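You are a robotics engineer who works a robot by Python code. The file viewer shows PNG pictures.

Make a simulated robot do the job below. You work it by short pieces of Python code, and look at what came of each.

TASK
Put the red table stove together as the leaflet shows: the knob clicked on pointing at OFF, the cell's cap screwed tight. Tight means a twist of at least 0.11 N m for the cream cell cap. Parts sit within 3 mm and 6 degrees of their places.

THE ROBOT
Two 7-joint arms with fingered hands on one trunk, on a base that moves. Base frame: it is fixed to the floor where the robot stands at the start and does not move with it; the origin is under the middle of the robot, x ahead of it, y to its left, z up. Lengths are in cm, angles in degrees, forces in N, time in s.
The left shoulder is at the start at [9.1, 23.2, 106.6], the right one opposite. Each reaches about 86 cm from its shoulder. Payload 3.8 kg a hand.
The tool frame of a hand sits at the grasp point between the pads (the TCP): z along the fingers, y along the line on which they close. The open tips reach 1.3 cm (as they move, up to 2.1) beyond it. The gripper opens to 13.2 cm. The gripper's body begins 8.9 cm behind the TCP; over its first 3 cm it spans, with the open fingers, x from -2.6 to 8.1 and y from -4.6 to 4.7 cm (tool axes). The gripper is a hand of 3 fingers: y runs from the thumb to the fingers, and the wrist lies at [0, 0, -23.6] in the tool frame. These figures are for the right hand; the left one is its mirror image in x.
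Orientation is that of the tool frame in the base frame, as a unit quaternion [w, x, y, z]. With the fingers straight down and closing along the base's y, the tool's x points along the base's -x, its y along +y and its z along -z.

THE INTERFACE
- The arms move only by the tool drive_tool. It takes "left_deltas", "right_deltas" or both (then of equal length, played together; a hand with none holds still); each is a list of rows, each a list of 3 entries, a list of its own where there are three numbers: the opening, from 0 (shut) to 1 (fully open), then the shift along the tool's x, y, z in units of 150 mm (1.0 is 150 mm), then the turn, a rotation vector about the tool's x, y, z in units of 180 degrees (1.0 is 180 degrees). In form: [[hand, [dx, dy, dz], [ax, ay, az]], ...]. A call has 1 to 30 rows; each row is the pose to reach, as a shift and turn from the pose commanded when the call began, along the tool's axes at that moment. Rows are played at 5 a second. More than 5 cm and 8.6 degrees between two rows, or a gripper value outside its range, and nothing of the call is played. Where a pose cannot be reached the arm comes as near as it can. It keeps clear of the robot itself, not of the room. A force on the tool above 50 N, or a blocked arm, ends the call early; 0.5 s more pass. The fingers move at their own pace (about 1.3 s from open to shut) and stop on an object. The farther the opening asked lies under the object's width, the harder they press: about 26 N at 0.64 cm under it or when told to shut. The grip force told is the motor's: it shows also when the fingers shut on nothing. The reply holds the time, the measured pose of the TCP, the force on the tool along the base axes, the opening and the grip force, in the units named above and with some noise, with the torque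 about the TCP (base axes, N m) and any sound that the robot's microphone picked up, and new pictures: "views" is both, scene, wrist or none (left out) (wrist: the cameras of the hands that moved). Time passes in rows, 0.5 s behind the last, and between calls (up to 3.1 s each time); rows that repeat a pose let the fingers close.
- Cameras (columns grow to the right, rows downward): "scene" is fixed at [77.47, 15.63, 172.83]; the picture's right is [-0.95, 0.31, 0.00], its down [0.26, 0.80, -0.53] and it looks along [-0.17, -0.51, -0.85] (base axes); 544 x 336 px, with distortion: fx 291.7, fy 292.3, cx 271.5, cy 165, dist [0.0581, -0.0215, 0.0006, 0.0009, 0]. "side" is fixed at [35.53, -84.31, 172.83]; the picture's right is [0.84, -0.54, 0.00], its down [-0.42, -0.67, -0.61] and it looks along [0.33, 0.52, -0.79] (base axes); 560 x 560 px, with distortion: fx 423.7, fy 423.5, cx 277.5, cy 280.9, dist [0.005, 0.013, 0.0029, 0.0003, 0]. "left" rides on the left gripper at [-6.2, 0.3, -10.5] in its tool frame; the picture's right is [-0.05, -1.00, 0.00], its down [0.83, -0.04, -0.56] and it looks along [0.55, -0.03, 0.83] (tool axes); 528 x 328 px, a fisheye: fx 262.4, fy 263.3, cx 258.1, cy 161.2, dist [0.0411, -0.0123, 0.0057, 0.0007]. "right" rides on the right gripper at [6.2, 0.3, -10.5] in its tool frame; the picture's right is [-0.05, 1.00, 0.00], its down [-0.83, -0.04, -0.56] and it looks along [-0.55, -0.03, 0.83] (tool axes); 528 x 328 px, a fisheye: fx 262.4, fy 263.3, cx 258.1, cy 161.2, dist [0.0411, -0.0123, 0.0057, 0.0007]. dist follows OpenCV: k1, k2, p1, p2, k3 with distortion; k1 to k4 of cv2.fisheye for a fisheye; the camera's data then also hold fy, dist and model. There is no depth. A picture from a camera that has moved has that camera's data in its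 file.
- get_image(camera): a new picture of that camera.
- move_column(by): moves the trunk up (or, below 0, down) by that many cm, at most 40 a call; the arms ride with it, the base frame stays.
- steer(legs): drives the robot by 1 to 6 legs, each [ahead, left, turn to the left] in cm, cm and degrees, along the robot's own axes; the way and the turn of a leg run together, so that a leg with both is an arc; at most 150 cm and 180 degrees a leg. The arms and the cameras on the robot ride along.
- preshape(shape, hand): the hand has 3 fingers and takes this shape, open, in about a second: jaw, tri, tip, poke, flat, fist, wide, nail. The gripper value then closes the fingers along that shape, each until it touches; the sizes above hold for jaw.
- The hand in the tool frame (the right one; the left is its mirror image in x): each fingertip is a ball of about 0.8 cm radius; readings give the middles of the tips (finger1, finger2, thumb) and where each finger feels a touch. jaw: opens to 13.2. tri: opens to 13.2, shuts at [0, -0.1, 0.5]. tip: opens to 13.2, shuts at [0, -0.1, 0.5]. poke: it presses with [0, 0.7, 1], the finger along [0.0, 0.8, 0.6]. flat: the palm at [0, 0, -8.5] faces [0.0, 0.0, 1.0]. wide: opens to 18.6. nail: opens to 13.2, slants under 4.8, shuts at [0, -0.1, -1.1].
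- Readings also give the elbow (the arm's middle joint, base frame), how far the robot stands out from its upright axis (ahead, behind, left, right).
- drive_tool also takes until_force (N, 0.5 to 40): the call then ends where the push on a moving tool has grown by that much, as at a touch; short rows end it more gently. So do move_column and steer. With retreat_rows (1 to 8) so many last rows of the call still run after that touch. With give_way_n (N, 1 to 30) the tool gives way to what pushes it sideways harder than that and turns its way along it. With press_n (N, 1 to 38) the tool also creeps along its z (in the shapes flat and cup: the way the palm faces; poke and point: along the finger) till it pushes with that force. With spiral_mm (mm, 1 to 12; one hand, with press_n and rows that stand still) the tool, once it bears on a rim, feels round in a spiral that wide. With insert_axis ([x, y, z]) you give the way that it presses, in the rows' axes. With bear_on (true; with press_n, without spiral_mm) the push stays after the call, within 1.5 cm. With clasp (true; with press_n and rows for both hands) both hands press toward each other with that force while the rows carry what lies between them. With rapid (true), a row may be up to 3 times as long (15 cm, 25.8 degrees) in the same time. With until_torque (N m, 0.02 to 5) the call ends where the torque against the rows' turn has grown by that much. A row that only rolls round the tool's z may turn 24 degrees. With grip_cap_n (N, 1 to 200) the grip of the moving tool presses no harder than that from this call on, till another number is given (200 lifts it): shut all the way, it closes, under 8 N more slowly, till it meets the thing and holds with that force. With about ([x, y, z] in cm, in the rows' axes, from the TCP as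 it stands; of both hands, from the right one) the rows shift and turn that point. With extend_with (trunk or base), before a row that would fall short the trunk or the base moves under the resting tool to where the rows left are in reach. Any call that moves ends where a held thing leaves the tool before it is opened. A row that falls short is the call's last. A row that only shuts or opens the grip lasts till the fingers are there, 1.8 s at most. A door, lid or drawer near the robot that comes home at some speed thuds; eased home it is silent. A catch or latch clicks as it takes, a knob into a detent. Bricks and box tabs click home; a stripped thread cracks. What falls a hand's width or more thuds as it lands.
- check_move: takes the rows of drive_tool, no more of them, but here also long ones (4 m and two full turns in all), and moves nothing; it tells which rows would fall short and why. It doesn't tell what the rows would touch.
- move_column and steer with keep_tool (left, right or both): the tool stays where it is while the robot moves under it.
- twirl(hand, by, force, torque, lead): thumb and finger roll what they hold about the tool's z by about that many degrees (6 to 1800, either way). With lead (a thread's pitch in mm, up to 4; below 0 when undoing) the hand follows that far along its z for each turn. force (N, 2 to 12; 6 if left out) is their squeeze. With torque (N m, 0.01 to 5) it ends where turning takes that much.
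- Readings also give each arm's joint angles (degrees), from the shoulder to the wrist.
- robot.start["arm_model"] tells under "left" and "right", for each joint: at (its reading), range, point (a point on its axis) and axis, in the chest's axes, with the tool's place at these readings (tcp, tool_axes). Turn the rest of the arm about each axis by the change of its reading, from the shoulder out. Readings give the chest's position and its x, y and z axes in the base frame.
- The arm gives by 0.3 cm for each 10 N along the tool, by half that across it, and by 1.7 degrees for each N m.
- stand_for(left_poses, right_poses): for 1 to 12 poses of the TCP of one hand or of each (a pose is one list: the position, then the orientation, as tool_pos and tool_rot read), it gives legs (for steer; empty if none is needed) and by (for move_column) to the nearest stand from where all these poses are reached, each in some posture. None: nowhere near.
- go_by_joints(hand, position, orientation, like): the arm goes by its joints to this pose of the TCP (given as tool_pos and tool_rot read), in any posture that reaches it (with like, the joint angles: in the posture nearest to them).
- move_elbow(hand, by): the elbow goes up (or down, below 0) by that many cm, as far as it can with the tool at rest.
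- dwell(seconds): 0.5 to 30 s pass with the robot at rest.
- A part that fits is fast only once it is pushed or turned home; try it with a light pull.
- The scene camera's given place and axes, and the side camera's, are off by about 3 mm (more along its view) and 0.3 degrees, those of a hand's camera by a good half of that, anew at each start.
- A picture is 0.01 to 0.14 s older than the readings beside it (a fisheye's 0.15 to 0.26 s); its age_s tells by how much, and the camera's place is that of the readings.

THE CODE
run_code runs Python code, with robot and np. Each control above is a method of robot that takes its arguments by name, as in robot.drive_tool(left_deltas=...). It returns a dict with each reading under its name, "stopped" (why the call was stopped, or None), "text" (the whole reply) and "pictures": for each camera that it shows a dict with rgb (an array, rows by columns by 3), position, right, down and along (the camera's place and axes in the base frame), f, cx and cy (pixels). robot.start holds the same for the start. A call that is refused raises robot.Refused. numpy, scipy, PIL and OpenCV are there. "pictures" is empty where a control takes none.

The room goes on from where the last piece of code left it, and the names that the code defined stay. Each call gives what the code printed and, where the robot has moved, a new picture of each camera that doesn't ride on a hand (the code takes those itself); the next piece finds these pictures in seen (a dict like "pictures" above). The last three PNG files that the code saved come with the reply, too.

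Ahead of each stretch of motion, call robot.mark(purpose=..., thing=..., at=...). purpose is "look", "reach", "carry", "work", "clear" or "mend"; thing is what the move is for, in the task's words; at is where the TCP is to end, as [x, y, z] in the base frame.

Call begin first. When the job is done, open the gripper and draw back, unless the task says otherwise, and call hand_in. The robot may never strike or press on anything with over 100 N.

Request:
begin()

```text
The code runs in /workdir/runs/start0.
time_s: 0.0
left_tool_pos: [43.88, -1.35, 108.11]
left_tool_rot: [0.001, -0.001, 1.0, 0.0]
left_contact_force: [-0.6, 0.3, -0.5]
left_wrist_torque: [-0.01, -0.01, -0.01]
left_width: 13.17
left_finger_force: 0.1
left_shape: jaw
left_fingertips: [[-1.21, 7.33, 0.48], [1.26, 7.41, 0.54], [0.02, -7.44, 0.39]]
left_joint angles: [151.0, 43.9, -80.2, 86.0, -56.2, 99.8, -11.9]
left_elbow: [35.52, 26.65, 125.09]
right_tool_pos: [43.39, -44.66, 110.88]
right_tool_rot: [0.001, 0.001, 1.0, 0.0]
right_contact_force: [0.3, -0.1, -0.5]
right_wrist_torque: [-0.02, -0.04, -0.03]
right_width: 13.2
right_finger_force: 0.1
right_shape: jaw
right_fingertips: [[1.18, 7.35, 0.44], [-1.23, 7.3, 0.46], [0.02, -7.47, 0.4]]
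right_joint angles: [21.7, 130.6, 23.3, 78.8, -53.3, 106.9, 101.8]
right_elbow: [15.8, -48.04, 124.02]
trunk travel left (down, up): [-35.0, 13.2]
robot x, y, heading: [0.15, -0.04, 0.2]
stands out: [52.7, 28.0, 32.6, 55.5]
chest position: [4.63, -0.04, 104.92]
chest axes: [[0.874, 0.0, -0.4859], [0.0, 1.0, 0.0], [0.4859, 0.0, 0.874]]
at 0 s; pictures: scene, side
```

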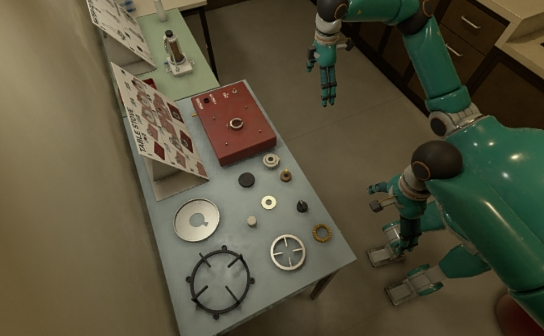

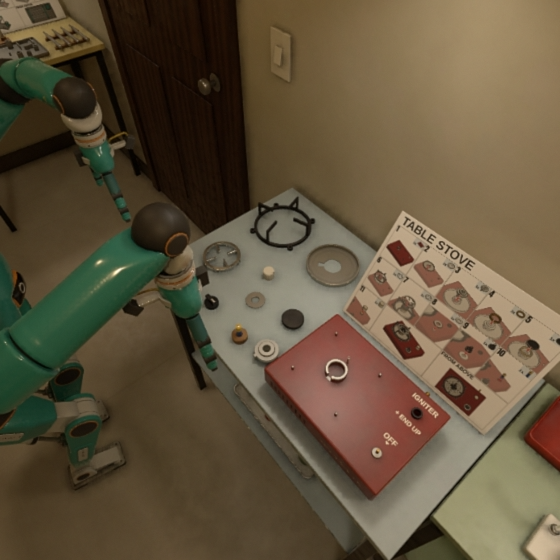

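```python
from PIL import Image
import cv2, json
print({k:v for k,v in robot.start.items() if k not in('pictures','text')})
P={}
for c in ['scene','side','left','right']:
    r=robot.get_image(camera=c)
    P[c]=r['pictures'][c]
    print(c,{k:v for k,v in P[c].items() if k!='rgb'})
    Image.fromarray(P[c]['rgb']).save(f'{c}0.png')
def crop(pic,box,s,name):
    im=Image.fromarray(pic['rgb'] if isinstance(pic,dict) else pic).crop(box)
    im=im.resize((int(im.width*s),int(im.height*s)),Image.LANCZOS); im.save(name)
crop(P['side'],(330,195,560,445),5,'a.png')
crop(P['side'],(180,180,470,510),4,'b.png')
crop(P['scene'],(100,50,370,336),4,'c.png')
```

```text
{'stopped': None, 'time_s': 0.0, 'left_tool_pos': [43.88, -1.35, 108.11], 'left_tool_rot': [0.001, -0.001, 1.0, 0.0], 'left_contact_force': [-0.6, 0.3, -0.5], 'left_wrist_torque': [-0.01, -0.01, -0.01], 'left_width': 13.17, 'left_finger_force': 0.1, 'left_shape': 'jaw', 'left_fingertips': [[-1.21, 7.33, 0.48], [1.26, 7.41, 0.54], [0.02, -7.44, 0.39]], 'left_joint angles': [151.0, 43.9, -80.2, 86.0, -56.2, 99.8, -11.9], 'left_elbow': [35.52, 26.65, 125.09], 'right_tool_pos': [43.39, -44.66, 110.88], 'right_tool_rot': [0.001, 0.001, 1.0, 0.0], 'right_contact_force': [0.3, -0.1, -0.5], 'right_wrist_torque': [-0.02, -0.04, -0.03], 'right_width': 13.2, 'right_finger_force': 0.1, 'right_shape': 'jaw', 'right_fingertips': [[1.18, 7.35, 0.44], [-1.23, 7.3, 0.46], [0.02, -7.47, 0.4]], 'right_joint angles': [21.7, 130.6, 23.3, 78.8, -53.3, 106.9, 101.8], 'right_elbow': [15.8, -48.04, 124.02], 'trunk travel left (down, up)': [-35.0, 13.2], 'robot x, y, heading': [0.15, -0.04, 0.2], 'stands out': [52.7, 28.0, 32.6, 55.5], 'chest position': [4.63, -0.04, 104.92], 'chest axes': [[0.874, 0.0, -0.4859], [0.0, 1.0, 0.0], [0.4859, 0.0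, 0.874]], 'arm_model': {'left': {'at': [150.96, 43.89, -80.19, 85.99, -56.23, 99.81, -11.9], 'range': [[-66.0, 170.0], [-23.0, 147.0], [-147.0, 147.0], [2.0, 144.0], [-164.0, 164.0], [-115.0, 115.0], [-172.0, 172.0]], 'point': [[2.0, 17.39, 0.0], [2.99, 23.16, 3.65], [7.19, 25.08, 12.15], [17.17, 26.66, 32.55], [19.35, 18.27, 37.48], [21.29, -1.23, 42.53], [23.96, -1.24, 37.72]], 'axis': [[0.0, -0.9553, -0.2955], [-0.8742, -0.1435, 0.4638], [-0.4337, -0.1984, -0.8789], [0.8986, -0.0239, -0.4381], [-0.0961, 0.9636, -0.2496], [0.8553, 0.2082, 0.4744], [-0.4853, 0.0012, 0.8744]], 'slides': [False, False, False, False, False, False, False], 'tcp': [32.76, -1.26, 21.87], 'tool_axes': [[-0.8744, -0.002, -0.4853], [-0.0012, 1.0, -0.002], [0.4853, -0.0012, -0.8744]]}, 'right': {'at': [21.75, 130.65, 23.26, 78.81, -53.3, 106.92, 101.79], 'range': [[-66.0, 170.0], [-23.0, 147.0], [-147.0, 147.0], [2.0, 144.0], [-164.0, 164.0], [-115.0, 115.0], [-172.0, 172.0]], 'point': [[2.0, -17.39, 0.0], [2.76, -24.25, 0.14], [1.33, -31.67, 6.18], [0.13, -47.94, 22.04], [5.73, -48.52, 30.27], [19.43, -44.58, 44.64], [22.1, -44.58, 39.83]], 'axis': [[0.0, -0.9553, 0.2955], [-0.9288, -0.1095, -0.354], [-0.1475, -0.7671, 0.6243], [-0.6791, 0.5375, 0.5], [0.6768, 0.1947, 0.7099], [-0.1779, 0.9791, -0.0989], [0.4864, 0.0001, -0.8738]], 'slides': [False, False, False, False, False, False, False], 'tcp': [30.92, -44.58, 23.99], 'tool_axes': [[-0.8738, 0.0009, -0.4864], [0.0008, 1.0, 0.0005], [0.4864, 0.0001, -0.8738]]}}}
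scene {'position': array([ 77.47,  15.63, 172.83]), 'right': array([-0.9507,  0.3101,  0.    ]), 'down': array([ 0.2621,  0.8035, -0.5345]), 'along': array([-0.1658, -0.5082, -0.8451]), 'f': 291.7, 'cx': 271.5, 'cy': 165.0, 'fy': 292.3, 'dist': array([ 0.0581, -0.0215,  0.0006,  0.0009,  0.    ]), 'model': 'radial', 'age_s': 0.058}
side {'position': array([ 35.53, -84.31, 172.83]), 'right': array([ 0.8434, -0.5373,  0.    ]), 'down': array([-0.425 , -0.6671, -0.6118]), 'along': array([ 0.3287,  0.516 , -0.791 ]), 'f': 423.7, 'cx': 277.5, 'cy': 280.9, 'fy': 423.5, 'dist': array([0.005 , 0.013 , 0.0029, 0.0003, 0.    ]), 'model': 'radial', 'age_s': 0.083}
left {'position': array([ 50.12,  -0.92, 118.74]), 'right': array([ 0.0528, -0.9986,  0.0016]), 'down': array([-0.8296, -0.0431,  0.5566]), 'along': array([-0.5558, -0.0308, -0.8307]), 'f': 262.4, 'cx': 258.1, 'cy': 161.2, 'fy': 263.3, 'dist': array([ 0.0411, -0.0123,  0.0057,  0.0007]), 'model': 'fisheye', 'age_s': 0.235}
right {'position': array([ 37.15, -44.3 , 121.28]), 'right': array([5.210e-02, 9.986e-01, 5.000e-04]), 'down': array([ 0.8307, -0.0436,  0.555 ]), 'along': array([ 0.5544, -0.0285, -0.8318]), 'f': 262.4, 'cx': 258.1, 'cy': 161.2, 'fy': 263.3, 'dist': array([ 0.0411, -0.0123,  0.0057,  0.0007]), 'model': 'fisheye', 'age_s': 0.171}
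at 0 s; pictures: a.png, b.png, c.png
```

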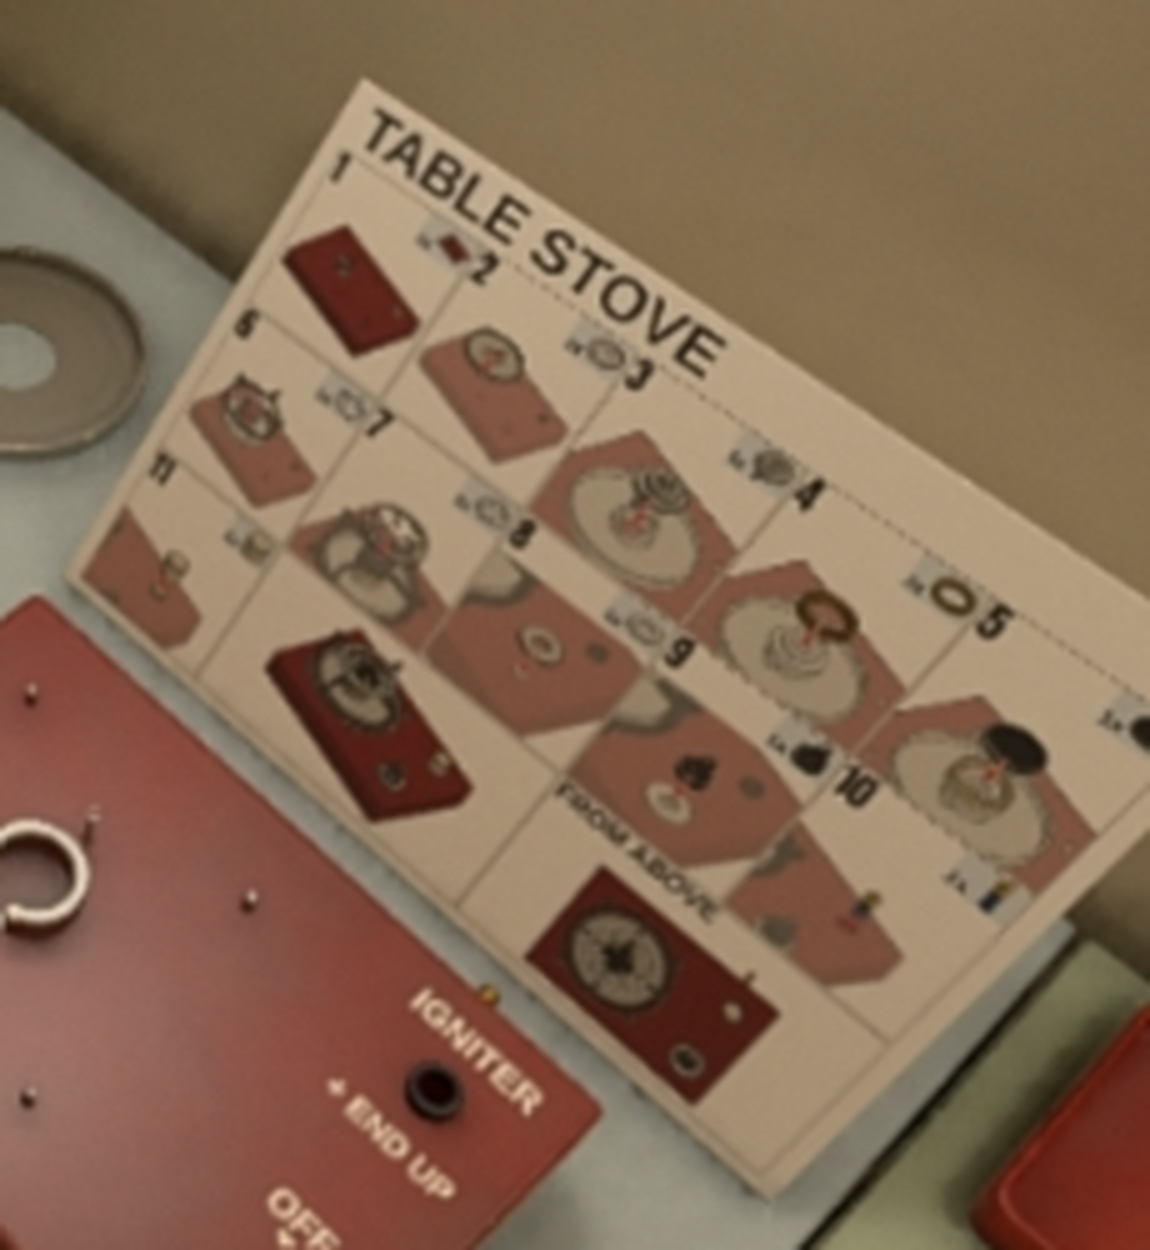

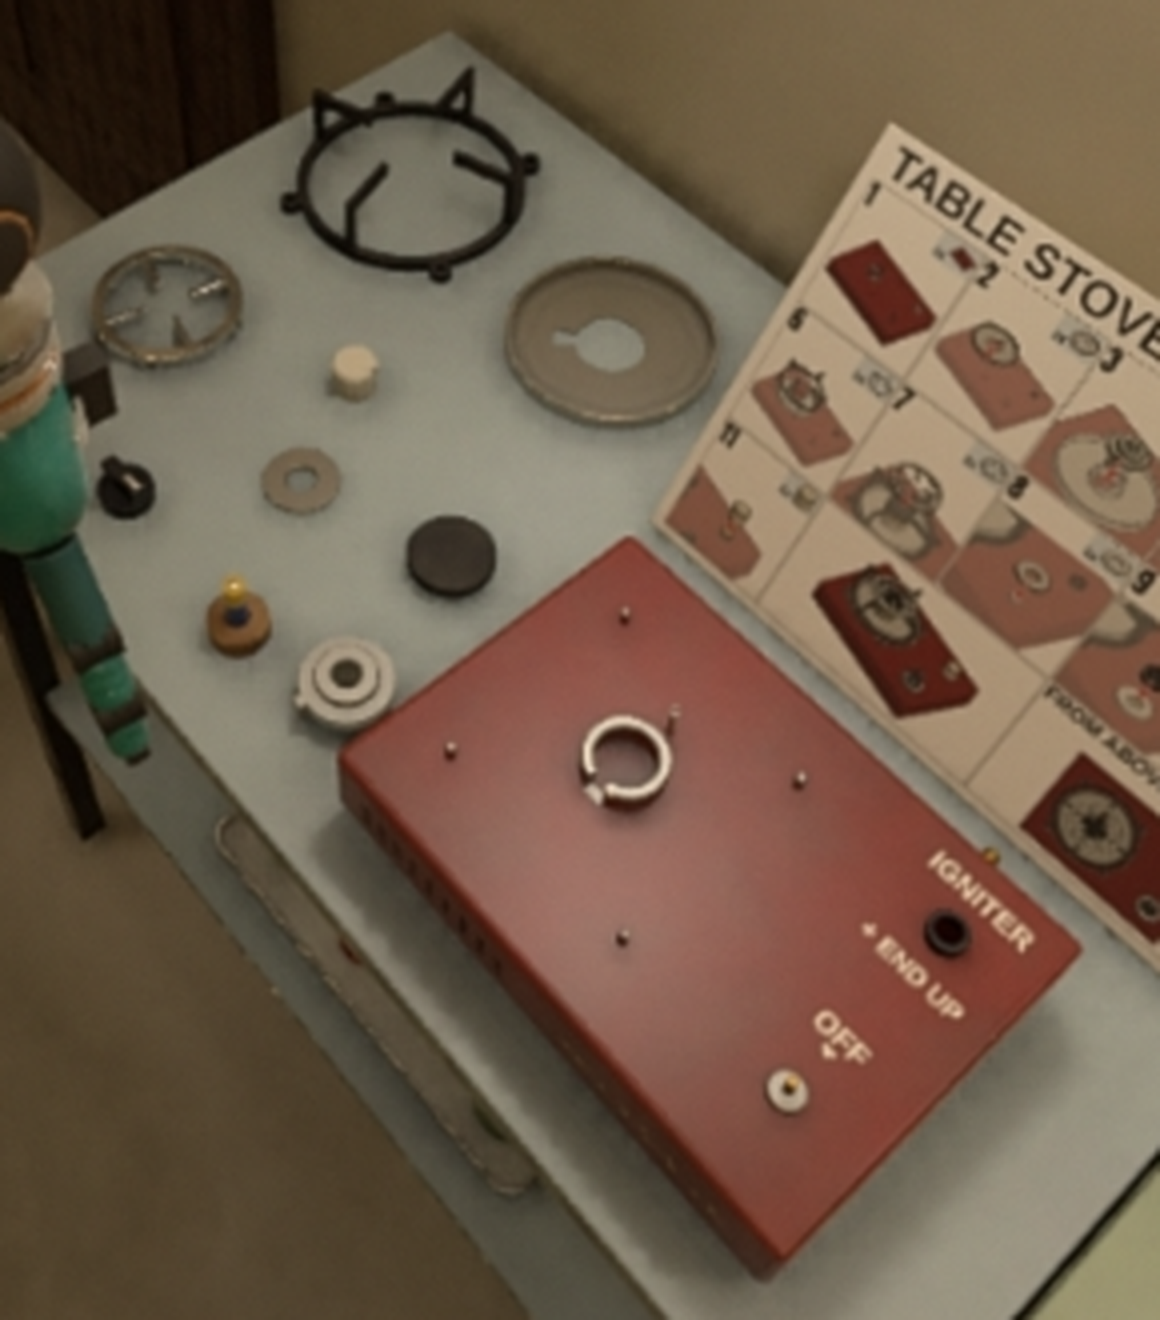

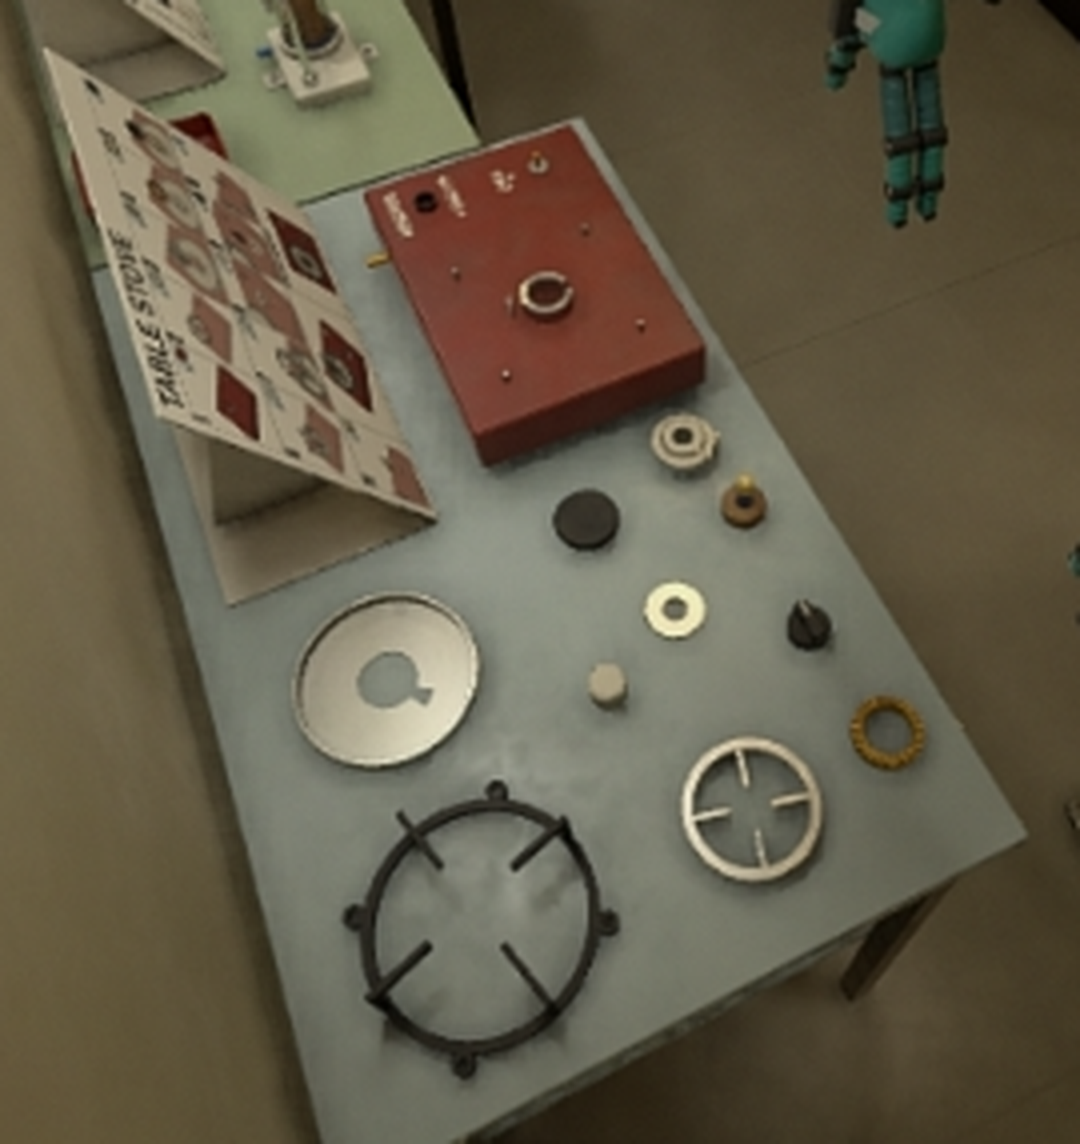

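```python
crop(P['left'],(0,0,528,328),2.5,'a.png')
crop(P['right'],(0,0,528,328),2.5,'b.png')
```

```text
at 0 s; pictures: a.png, b.png
```

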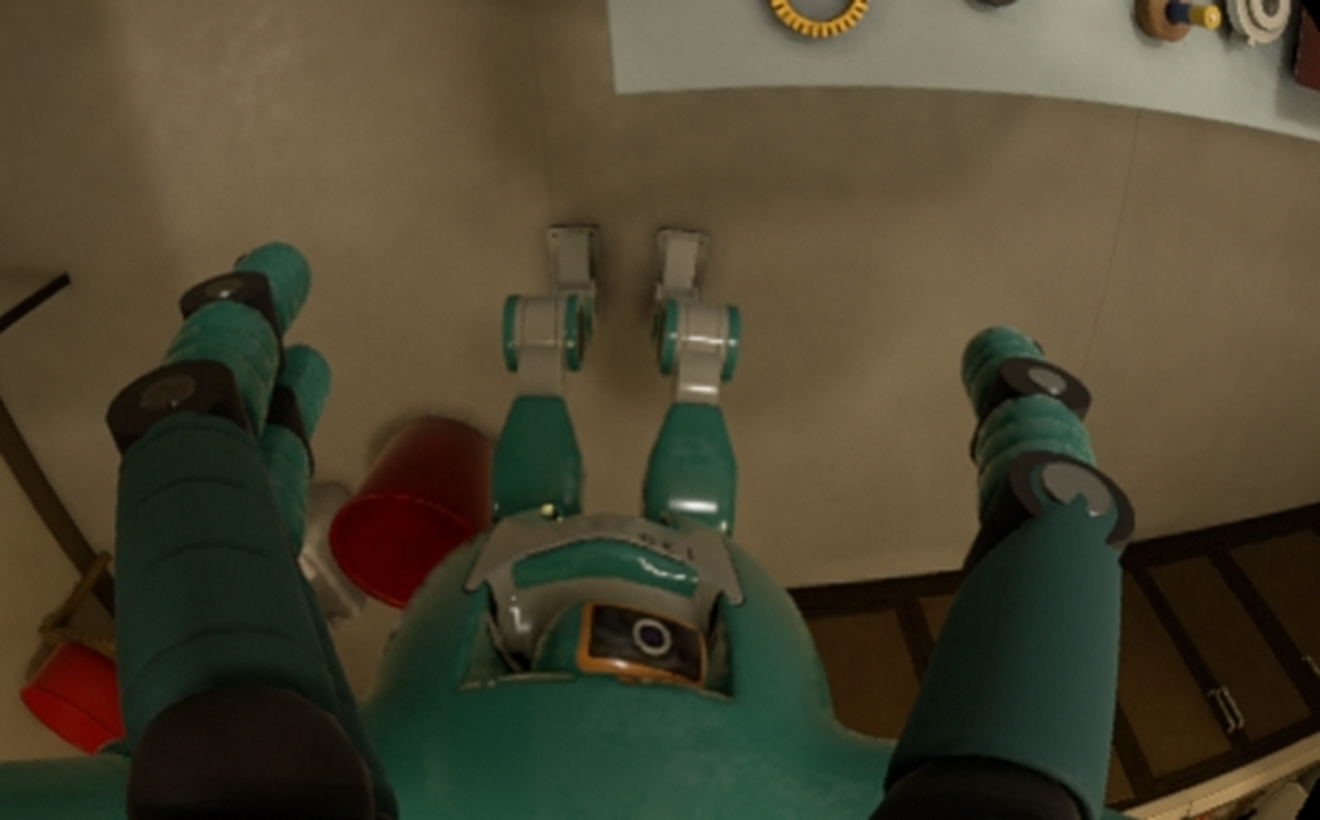

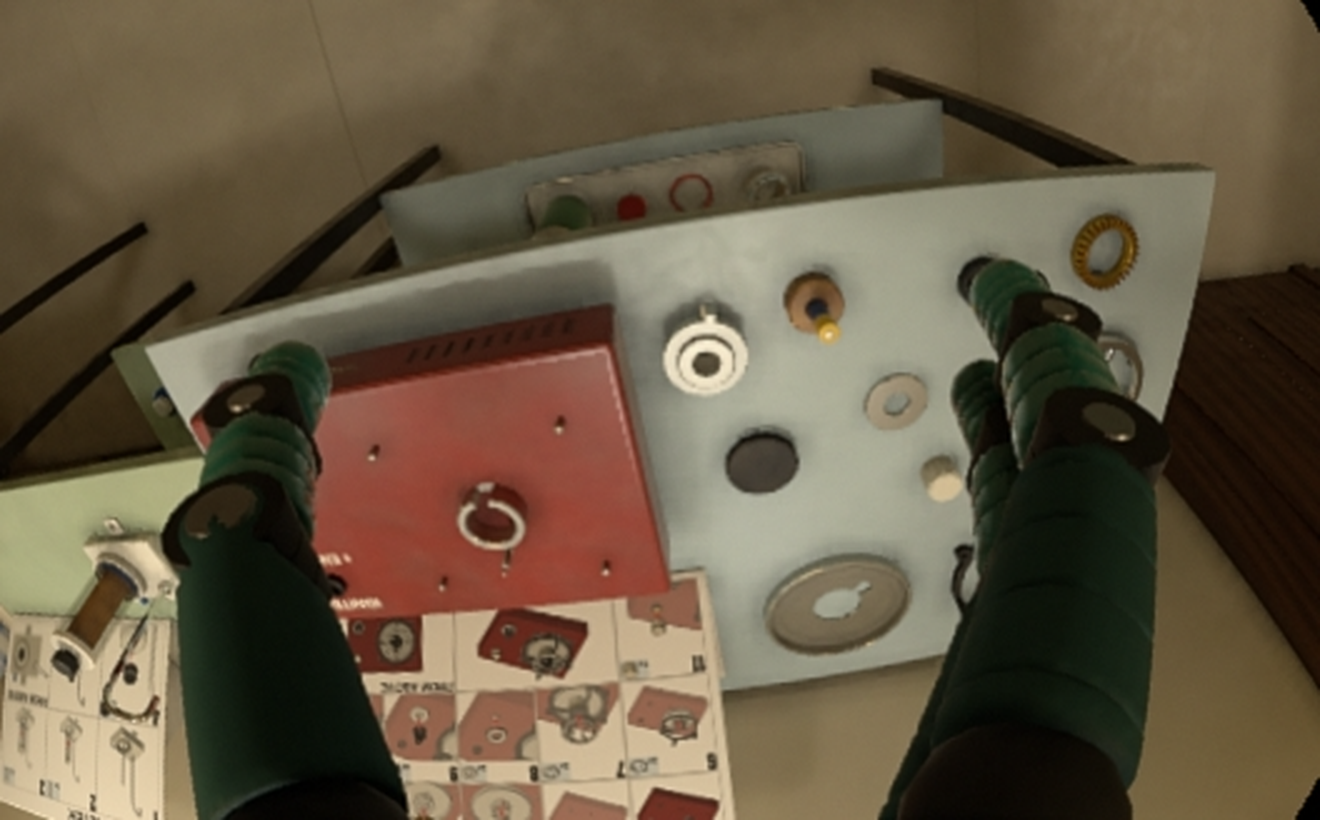

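```python
from scipy.spatial.transform import Rotation as Rot
from scipy.optimize import least_squares
def avg(cam,n=8):
    ps=[robot.get_image(camera=cam)['pictures'][cam] for i in range(n)]
    p=dict(ps[-1]); p['rgb']=np.mean([q['rgb'].astype(float) for q in ps],0).round().astype(np.uint8)
    for k in('position','right','down','along'): p[k]=np.mean([q[k] for q in ps],0)
    return p
def camR(p):
    M=np.array([p['right'],p['down'],p['along']],float)
    u,s,vt=np.linalg.svd(M); return u@vt
def K(p): return np.array([[p['f'],0,p['cx']],[0,p['fy'],p['cy']],[0,0,1.]])
def proj(p,X):
    X=np.asarray(X,float); sh=X.shape[:-1]
    c=(X.reshape(-1,3)-p['position'])@camR(p).T
    d=p['dist']
    if p['model']=='fisheye':
        r=np.hypot(c[:,0],c[:,1])+1e-12; th=np.arctan2(r,c[:,2])
        td=th*(1+d[0]*th**2+d[1]*th**4+d[2]*th**6+d[3]*th**8)
        x=c[:,0]/r*td; y=c[:,1]/r*td
    else:
        a=c[:,0]/c[:,2]; b=c[:,1]/c[:,2]; r2=a*a+b*b
        k=1+d[0]*r2+d[1]*r2**2+d[4]*r2**3
        x=a*k+2*d[2]*a*b+d[3]*(r2+2*a*a); y=b*k+d[2]*(r2+2*b*b)+2*d[3]*a*b
    return np.stack([p['f']*x+p['cx'],p['fy']*y+p['cy']],-1).reshape(sh+(2,))
def ray(p,uv):
    uv=np.asarray(uv,float).reshape(-1,2); d=p['dist']
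    if p['model']=='fisheye':
        x=(uv[:,0]-p['cx'])/p['f']; y=(uv[:,1]-p['cy'])/p['fy']; td=np.hypot(x,y)+1e-12; th=td.copy()
        for i in range(20): th=td/(1+d[0]*th**2+d[1]*th**4+d[2]*th**6+d[3]*th**8)
        c=np.stack([x/td*np.sin(th),y/td*np.sin(th),np.cos(th)],-1)
    else:
        n=cv2.undistortPoints(uv.reshape(-1,1,2),K(p),np.array(d,float)).reshape(-1,2)
        c=np.c_[n,np.ones(len(n))]; c/=np.linalg.norm(c,axis=1)[:,None]
    return c@camR(p)
def atz(p,uv,z):
    d=ray(p,uv); o=p['position']; X=o+d*((z-o[2])/d[:,2])[:,None]
    return X[0] if np.ndim(uv)==1 else X
def tri(obs):
    A=np.zeros((3,3));b=np.zeros(3)
    for p,uv in obs:
        d=ray(p,uv)[0]; M=np.eye(3)-np.outer(d,d); A+=M; b+=M@p['position']
    X=np.linalg.solve(A,b)
    return X,[np.round(proj(p,X)-np.array(uv),1) for p,uv in obs]
def cuv(box,s,xy): return np.array([box[0]+(xy[0]+.5)/s-.5,box[1]+(xy[1]+.5)/s-.5])
def ortho(p,c,half,z,ppc=40,grid=1,gain=1.0,name=None):
    # top view: up = +x, left = +y
    hx,hy=(half,half) if np.isscalar(half) else half
    xs=c[0]+hx-(np.arange(int(2*hx*ppc))+.5)/ppc; ys=c[1]+hy-(np.arange(int(2*hy*ppc))+.5)/ppc
    X,Y=np.meshgrid(xs,ys,indexing='ij'); uv=proj(p,np.stack([X,Y,np.full_like(X,z)],-1)).astype(np.float32)
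    im=cv2.remap(p['rgb'],uv[...,0],uv[...,1],cv2.INTER_CUBIC)
    im=np.clip(im.astype(float)*gain,0,255).astype(np.uint8)
    if grid:
        ov=im.copy()
        for x in np.arange(np.ceil((c[0]-hx)/grid)*grid,c[0]+hx,grid):
            r=int((c[0]+hx-x)*ppc); cv2.line(ov,(0,r),(im.shape[1],r),(0,255,255),1); cv2.putText(im,f'{x:g}',(2,r-2),0,.4,(255,255,0),1);cv2.putText(ov,f'{x:g}',(2,r-2),0,.4,(255,255,0),1)
        for y in np.arange(np.ceil((c[1]-hy)/grid)*grid,c[1]+hy,grid):
            r=int((c[1]+hy-y)*ppc); cv2.line(ov,(r,0),(r,im.shape[0]),(0,255,255),1); cv2.putText(im,f'{y:g}',(r+2,12),0,.4,(255,255,0),1);cv2.putText(ov,f'{y:g}',(r+2,12),0,.4,(255,255,0),1)
        im=cv2.addWeighted(im,.75,ov,.25,0)
    if name: Image.fromarray(im).save(name)
    return im
A0={c:avg(c,10) for c in ['scene','side','left','right']}
S=lambda x,y:(A0['side'],cuv((180,180),4,(x,y)))
C=lambda x,y:(A0['scene'],cuv((100,50),4,(x,y)))
Rr=lambda x,y:(A0['right'],cuv((0,0),2.5,(x,y)))
pts={'washer':[S(302,479),C(675,609),Rr(896,401)],
'blackcap':[S(452,553),C(587,518),Rr(762,464)],
'cream':[S(354,363),C(607,680),Rr(944,485)],
'celltop':[S(234,586),C(745,483),Rr(828,333)],
'burner':[S(347,672),C(682,436),Rr(706,364)],
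'pan':[S(610,345),C(388,680),Rr(837,603)],
'collar':[S(626,757),C(546,292),Rr(491,521)],
'pin1':[S(450,748),C(641,323),Rr(560,427)],
'pin2':[S(625,613),C(506,374),Rr(606,570)],
'pin3':[S(799,778),C(456,271),Rr(443,586)],
'pin4':[S(622,936),C(585,229),Rr(373,455)],
'corner1':[S(340,757),C(706,347),Rr(612,346)],
'corner2':[S(630,536),C(477,433),Rr(669,593)],
'spindle':[S(790,1082),C(538,156)],
'well':[S(947,930),C(425,201)],
'knob':[S(126,490),C(809,628)],
'crown':[C(888,732),Rr(1105,252)],
'trivet':[S(168,303),C(752,808)],
'tablecorner':[C(1026,835),Rr(1214,170)],
'eye1':[S(440,272),C(497,792)],'eye2':[S(292,203),C(609,923)],'eye3':[S(530,163),C(355,916)],'eye4':[S(385,101),C(464,1066)],
'l_bl':[S(655,522),C(437,520),Rr(704,569)],'l_tl':[S(891,123),C(158,415)],
}
T={}
for k,v in pts.items():
    X,e=tri(v); T[k]=X; print(k,X.round(2),e)
```

```text
washer [ 65.28 -26.06  80.34] [array([-0.9,  0.6]), array([-0.7, -0.1]), array([0.5, 0.3])]
blackcap [ 70.18 -36.7   81.15] [array([-0.9,  0.6]), array([-0.6, -0.1]), array([0.4, 0.3])]
cream [ 72.72 -20.87  82.26] [array([-0.5,  0.7]), array([-0.6, -0.1]), array([0.7, 0.3])]
celltop [ 56.39 -33.61  85.11] [array([-0.6,  0.2]), array([-0.8, -0.2]), array([ 0.8, -0.6])]
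burner [ 59.63 -41.29  83.03] [array([-0.6,  0.4]), array([-0.5, -0.2]), array([ 0.6, -0.1])]
pan [ 89.98 -27.54  79.94] [array([-0.5,  0.4]), array([-0.5, -0.1]), array([0.2, 0.1])]
collar [ 67.91 -56.62  89.05] [array([-0.8,  0.6]), array([-0.3,  0.1]), array([0.1, 0.7])]
pin1 [ 60.45 -50.83  88.51] [array([-0.7,  0.2]), array([-0.4, -0. ]), array([0. , 0.1])]
pin2 [ 73.67 -49.14  88.39] [array([-0.6,  0.2]), array([-0.5, -0.2]), array([ 0.1, -0.1])]
pin3 [ 75.33 -62.3   88.47] [array([-0.6,  0.1]), array([-0.3, -0. ]), array([-0.2, -0. ])]
pin4 [ 62.2  -64.01  88.27] [array([-0.4, -0.2]), array([-0.4, -0.2]), array([ 0.1, -0.6])]
corner1 [ 55.46 -47.33  87.23] [array([-1. , -0.5]), array([-0.8, -0.1]), array([-0.6, -1.1])]
corner2 [ 77.62 -44.54  87.38] [array([-0.9, -0. ]), array([-0.8, -0.4]), array([ 0.2, -0.6])]
spindle [ 64.27 -74.13  89.2 ] [array([-0.8,  0.2]), array([-0.4, -0.1])]
well [ 76.31 -72.6   88.11] [array([-0.7,  0.2]), array([-0.3, -0.1])]
knob [ 54.97 -20.65  80.7 ] [array([-1. ,  0.1]), array([-0.7, -0. ])]
crown [ 52.17 -10.25  80.59] [array([-0.8, -0.1]), array([ 0.8, -1. ])]
trivet [64.86 -7.79 80.98] [array([-1.1,  0.1]), array([-1. , -0.1])]
tablecorner [44.97  0.37 79.67] [array([-0.6, -0. ]), array([ 0.6, -0.7])]
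eye1 [ 83.43 -15.39  80.32] [array([-0.6,  0.2]), array([-0.6, -0.1])]
eye2 [77.77 -3.34 80.27] [array([-1. ,  0.2]), array([-1. , -0.1])]
eye3 [95.52 -9.72 80.42] [array([-0.7,  0.2]), array([-0.8, -0.1])]
eye4 [89.89  2.45 80.28] [array([-0.8,  0.2]), array([-0.9, -0.1])]
l_bl [ 83.11 -41.29  80.23] [array([-0.9,  0.3]), array([-0.7, -0.2]), array([ 0., -0.])]
l_tl [ 97.8  -39.15 106.49] [array([-0.5,  0.2]), array([-0.4, -0.2])]
at 0 s; pictures: none, as the robot has not moved
```

```python
bl=T['l_bl'];tl=T['l_tl']
br=atz(A0['side'],cuv((330,195),5,(773,1197)),bl[2]); print(br)
def plane(p,o,u,v,W,H,name=None,gain=1.3):
    a,b=np.meshgrid((np.arange(W)+.5)/W,(np.arange(H)+.5)/H)
    X=o+a[...,None]*u+b[...,None]*v
    uv=proj(p,X).astype(np.float32)
    im=cv2.remap(p['rgb'],uv[...,0],uv[...,1],cv2.INTER_LANCZOS4)
    im=np.clip(im*gain,0,255).astype(np.uint8)
    if name: Image.fromarray(im).save(name)
    return im
A0['side']=avg('side',20)
plane(A0['side'],tl,br-bl,bl-tl,1500,1100,'a.png')
ortho(A0['scene'],(72,-20),(30,28),80.5,22,5,1.3,'b.png');
ortho(A0['side'],(68,-61),(16,21),87.4,32,2,1.3,'c.png');
```

```text
[ 89.18267285 -82.80444921  80.23264297]
at 0 s; pictures: a.png, b.png, c.png
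```

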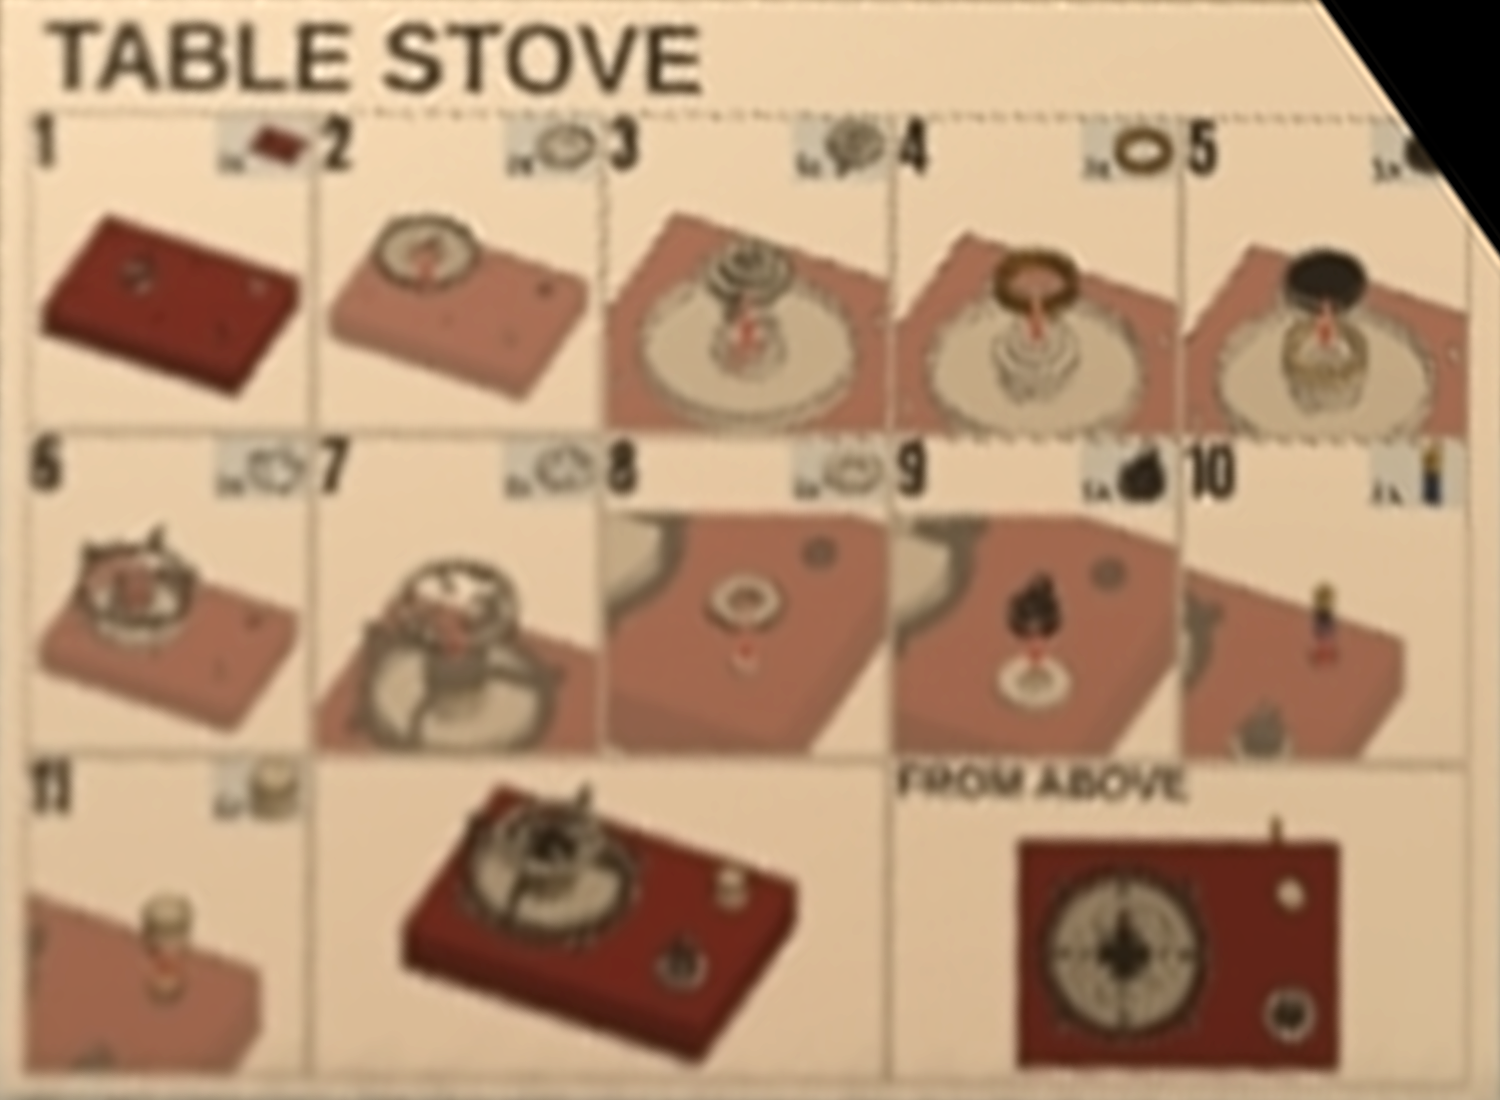

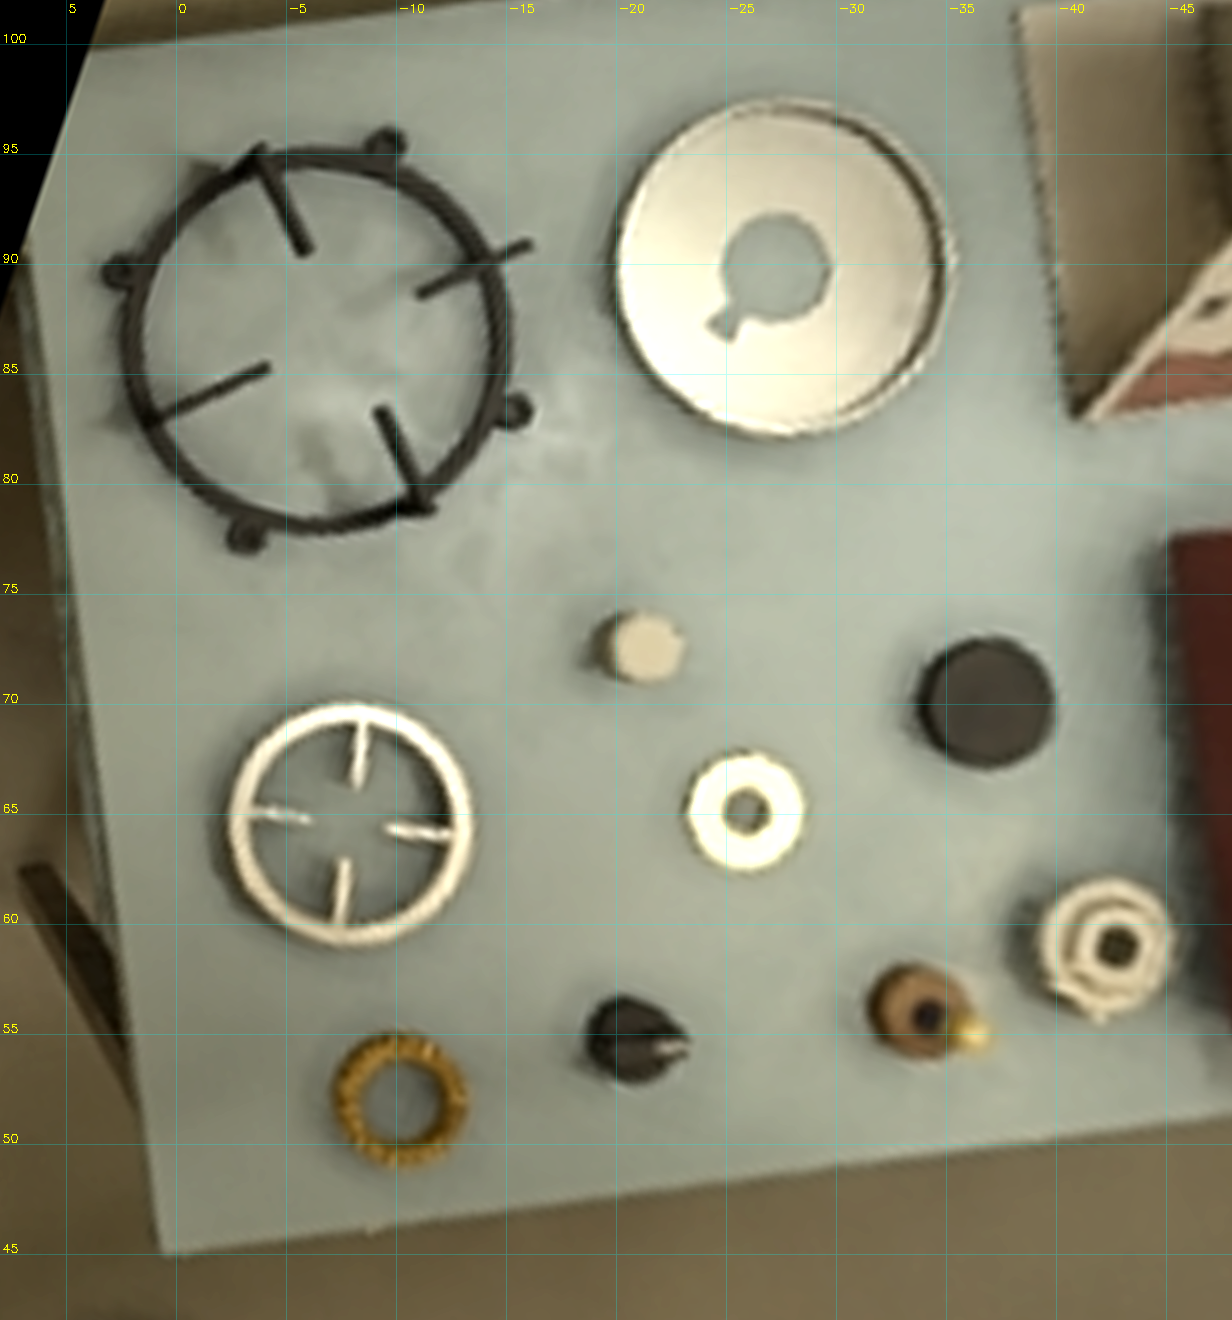

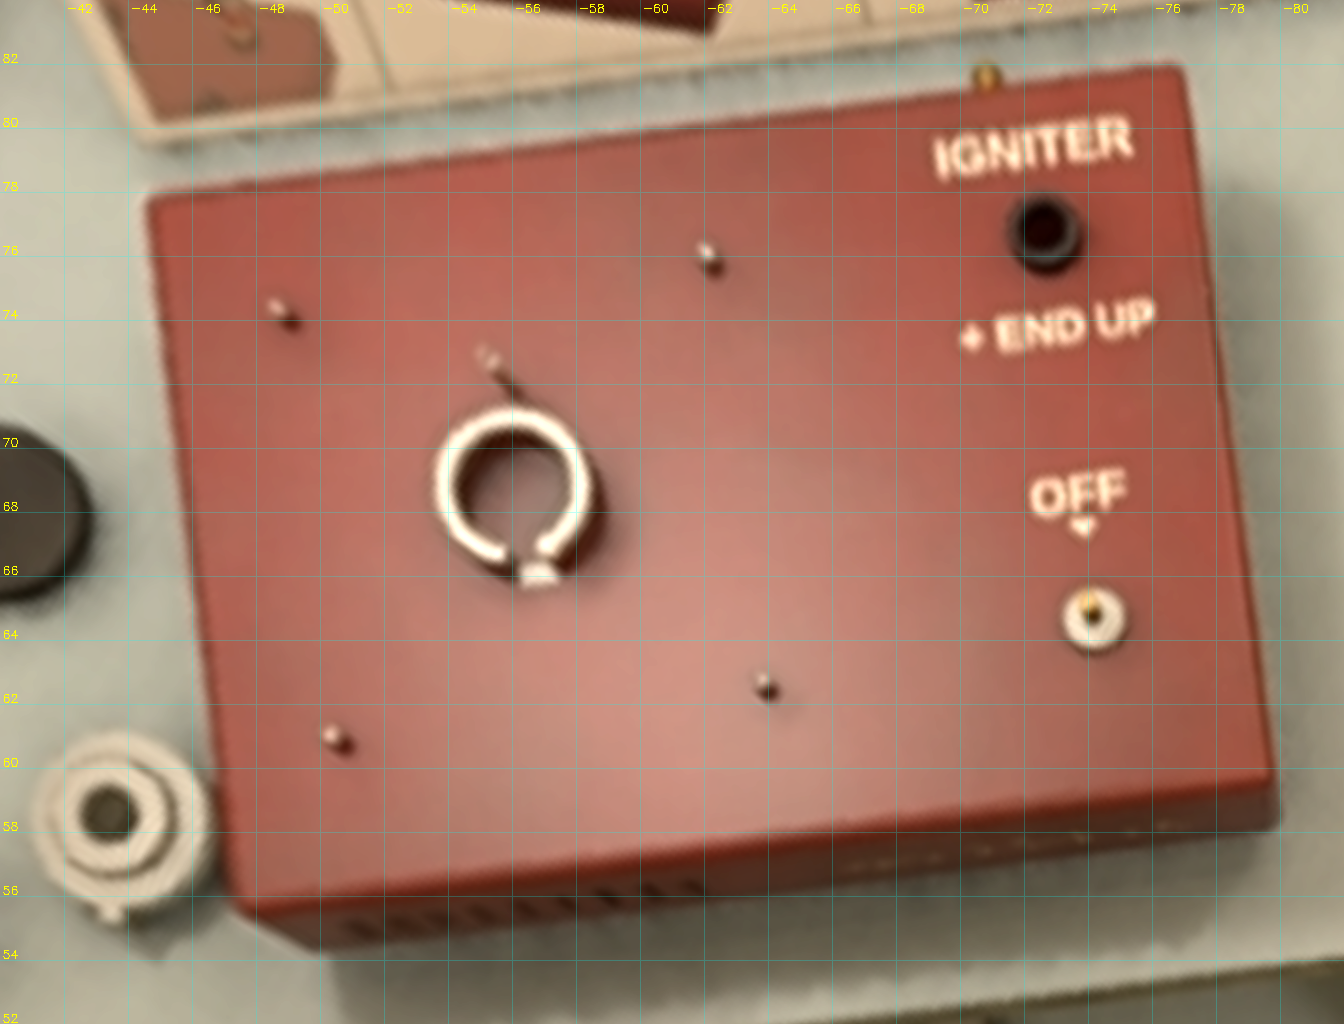

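```python
R0=np.diag([-1.,1,-1])
def Rz(a): return Rot.from_euler('z',a,degrees=True).as_matrix()
def q2R(q): return Rot.from_quat([q[1],q[2],q[3],q[0]]).as_matrix()
def R2q(R): q=Rot.from_matrix(R).as_quat(); return [float(q[3]),float(q[0]),float(q[1]),float(q[2])]
def pose(p,psi): return [float(v) for v in p]+R2q(Rz(psi)@R0)
poses=[pose((90,-27.4,81),138),pose((68,-56.6,88),7),pose((86.7,-6.5,81),45),pose((86.7,-6.5,90),45),pose((52.2,-10.2,81),7),pose((64.3,-74.1,89),7),pose((76.3,-72.6,90),7),pose((76.3,-72.6,100),7),pose((68,-56.6,100),7),pose((90,-27.4,92),138)]
r=robot.stand_for(right_poses=poses); print(r['text'])
r=robot.stand_for(right_poses=poses[:2]); print(r['text'])
r=robot.stand_for(right_poses=poses[2:4]); print(r['text'])
for uv in [(370,258),(385,292)]: print('foot',atz(A0['scene'],uv,3))
L=lambda x,y:(A0['left'],cuv((0,0),2.5,(x,y)))
print(atz(L(570,228)[0],L(570,228)[1],3),atz(L(680,230)[0],L(680,230)[1],3))
for z in (35,45,55): print('knee',z,atz(L(540,297)[0],L(540,297)[1],z))
print('shelf',tri([(A0['side'],cuv((180,180),4,(48,692))),Rr(941,100)]))
crop(A0['scene'],(340,130,544,336),5,'a.png')
crop(A0['side'],(0,180,280,560),3,'b.png')
crop(A0['right'].copy()['rgb'][::-1,::-1],(50,50,380,260),4,'c.png')
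```

```text
legs: [[22.5, -30.0, 0.0], [0.0, 0.0, 60.0]]
by: 0.0
legs: [[22.5, -22.5, 0.0], [0.0, 0.0, 30.0]]
by: 0.0
legs: [[37.5, 30.0, 0.0]]
by: 0.0
foot [10.34838882 -9.9064175   3.        ]
foot [11.46782544  8.20179317  3.        ]
[10.70110422 10.81152731  3.        ] [11.26550785 -9.42052375  3.        ]
knee 35 [11.29141123 11.80485082 35.        ]
knee 45 [15.92821428 10.28528421 45.        ]
knee 55 [20.56501734  8.76571759 55.        ]
shelf (array([48.73812801, -4.11583443, 32.55847751]), [array([-0.6,  0.6]), array([0.2, 0.9])])
at 0 s; pictures: scene, side, a.png, b.png, c.png
```

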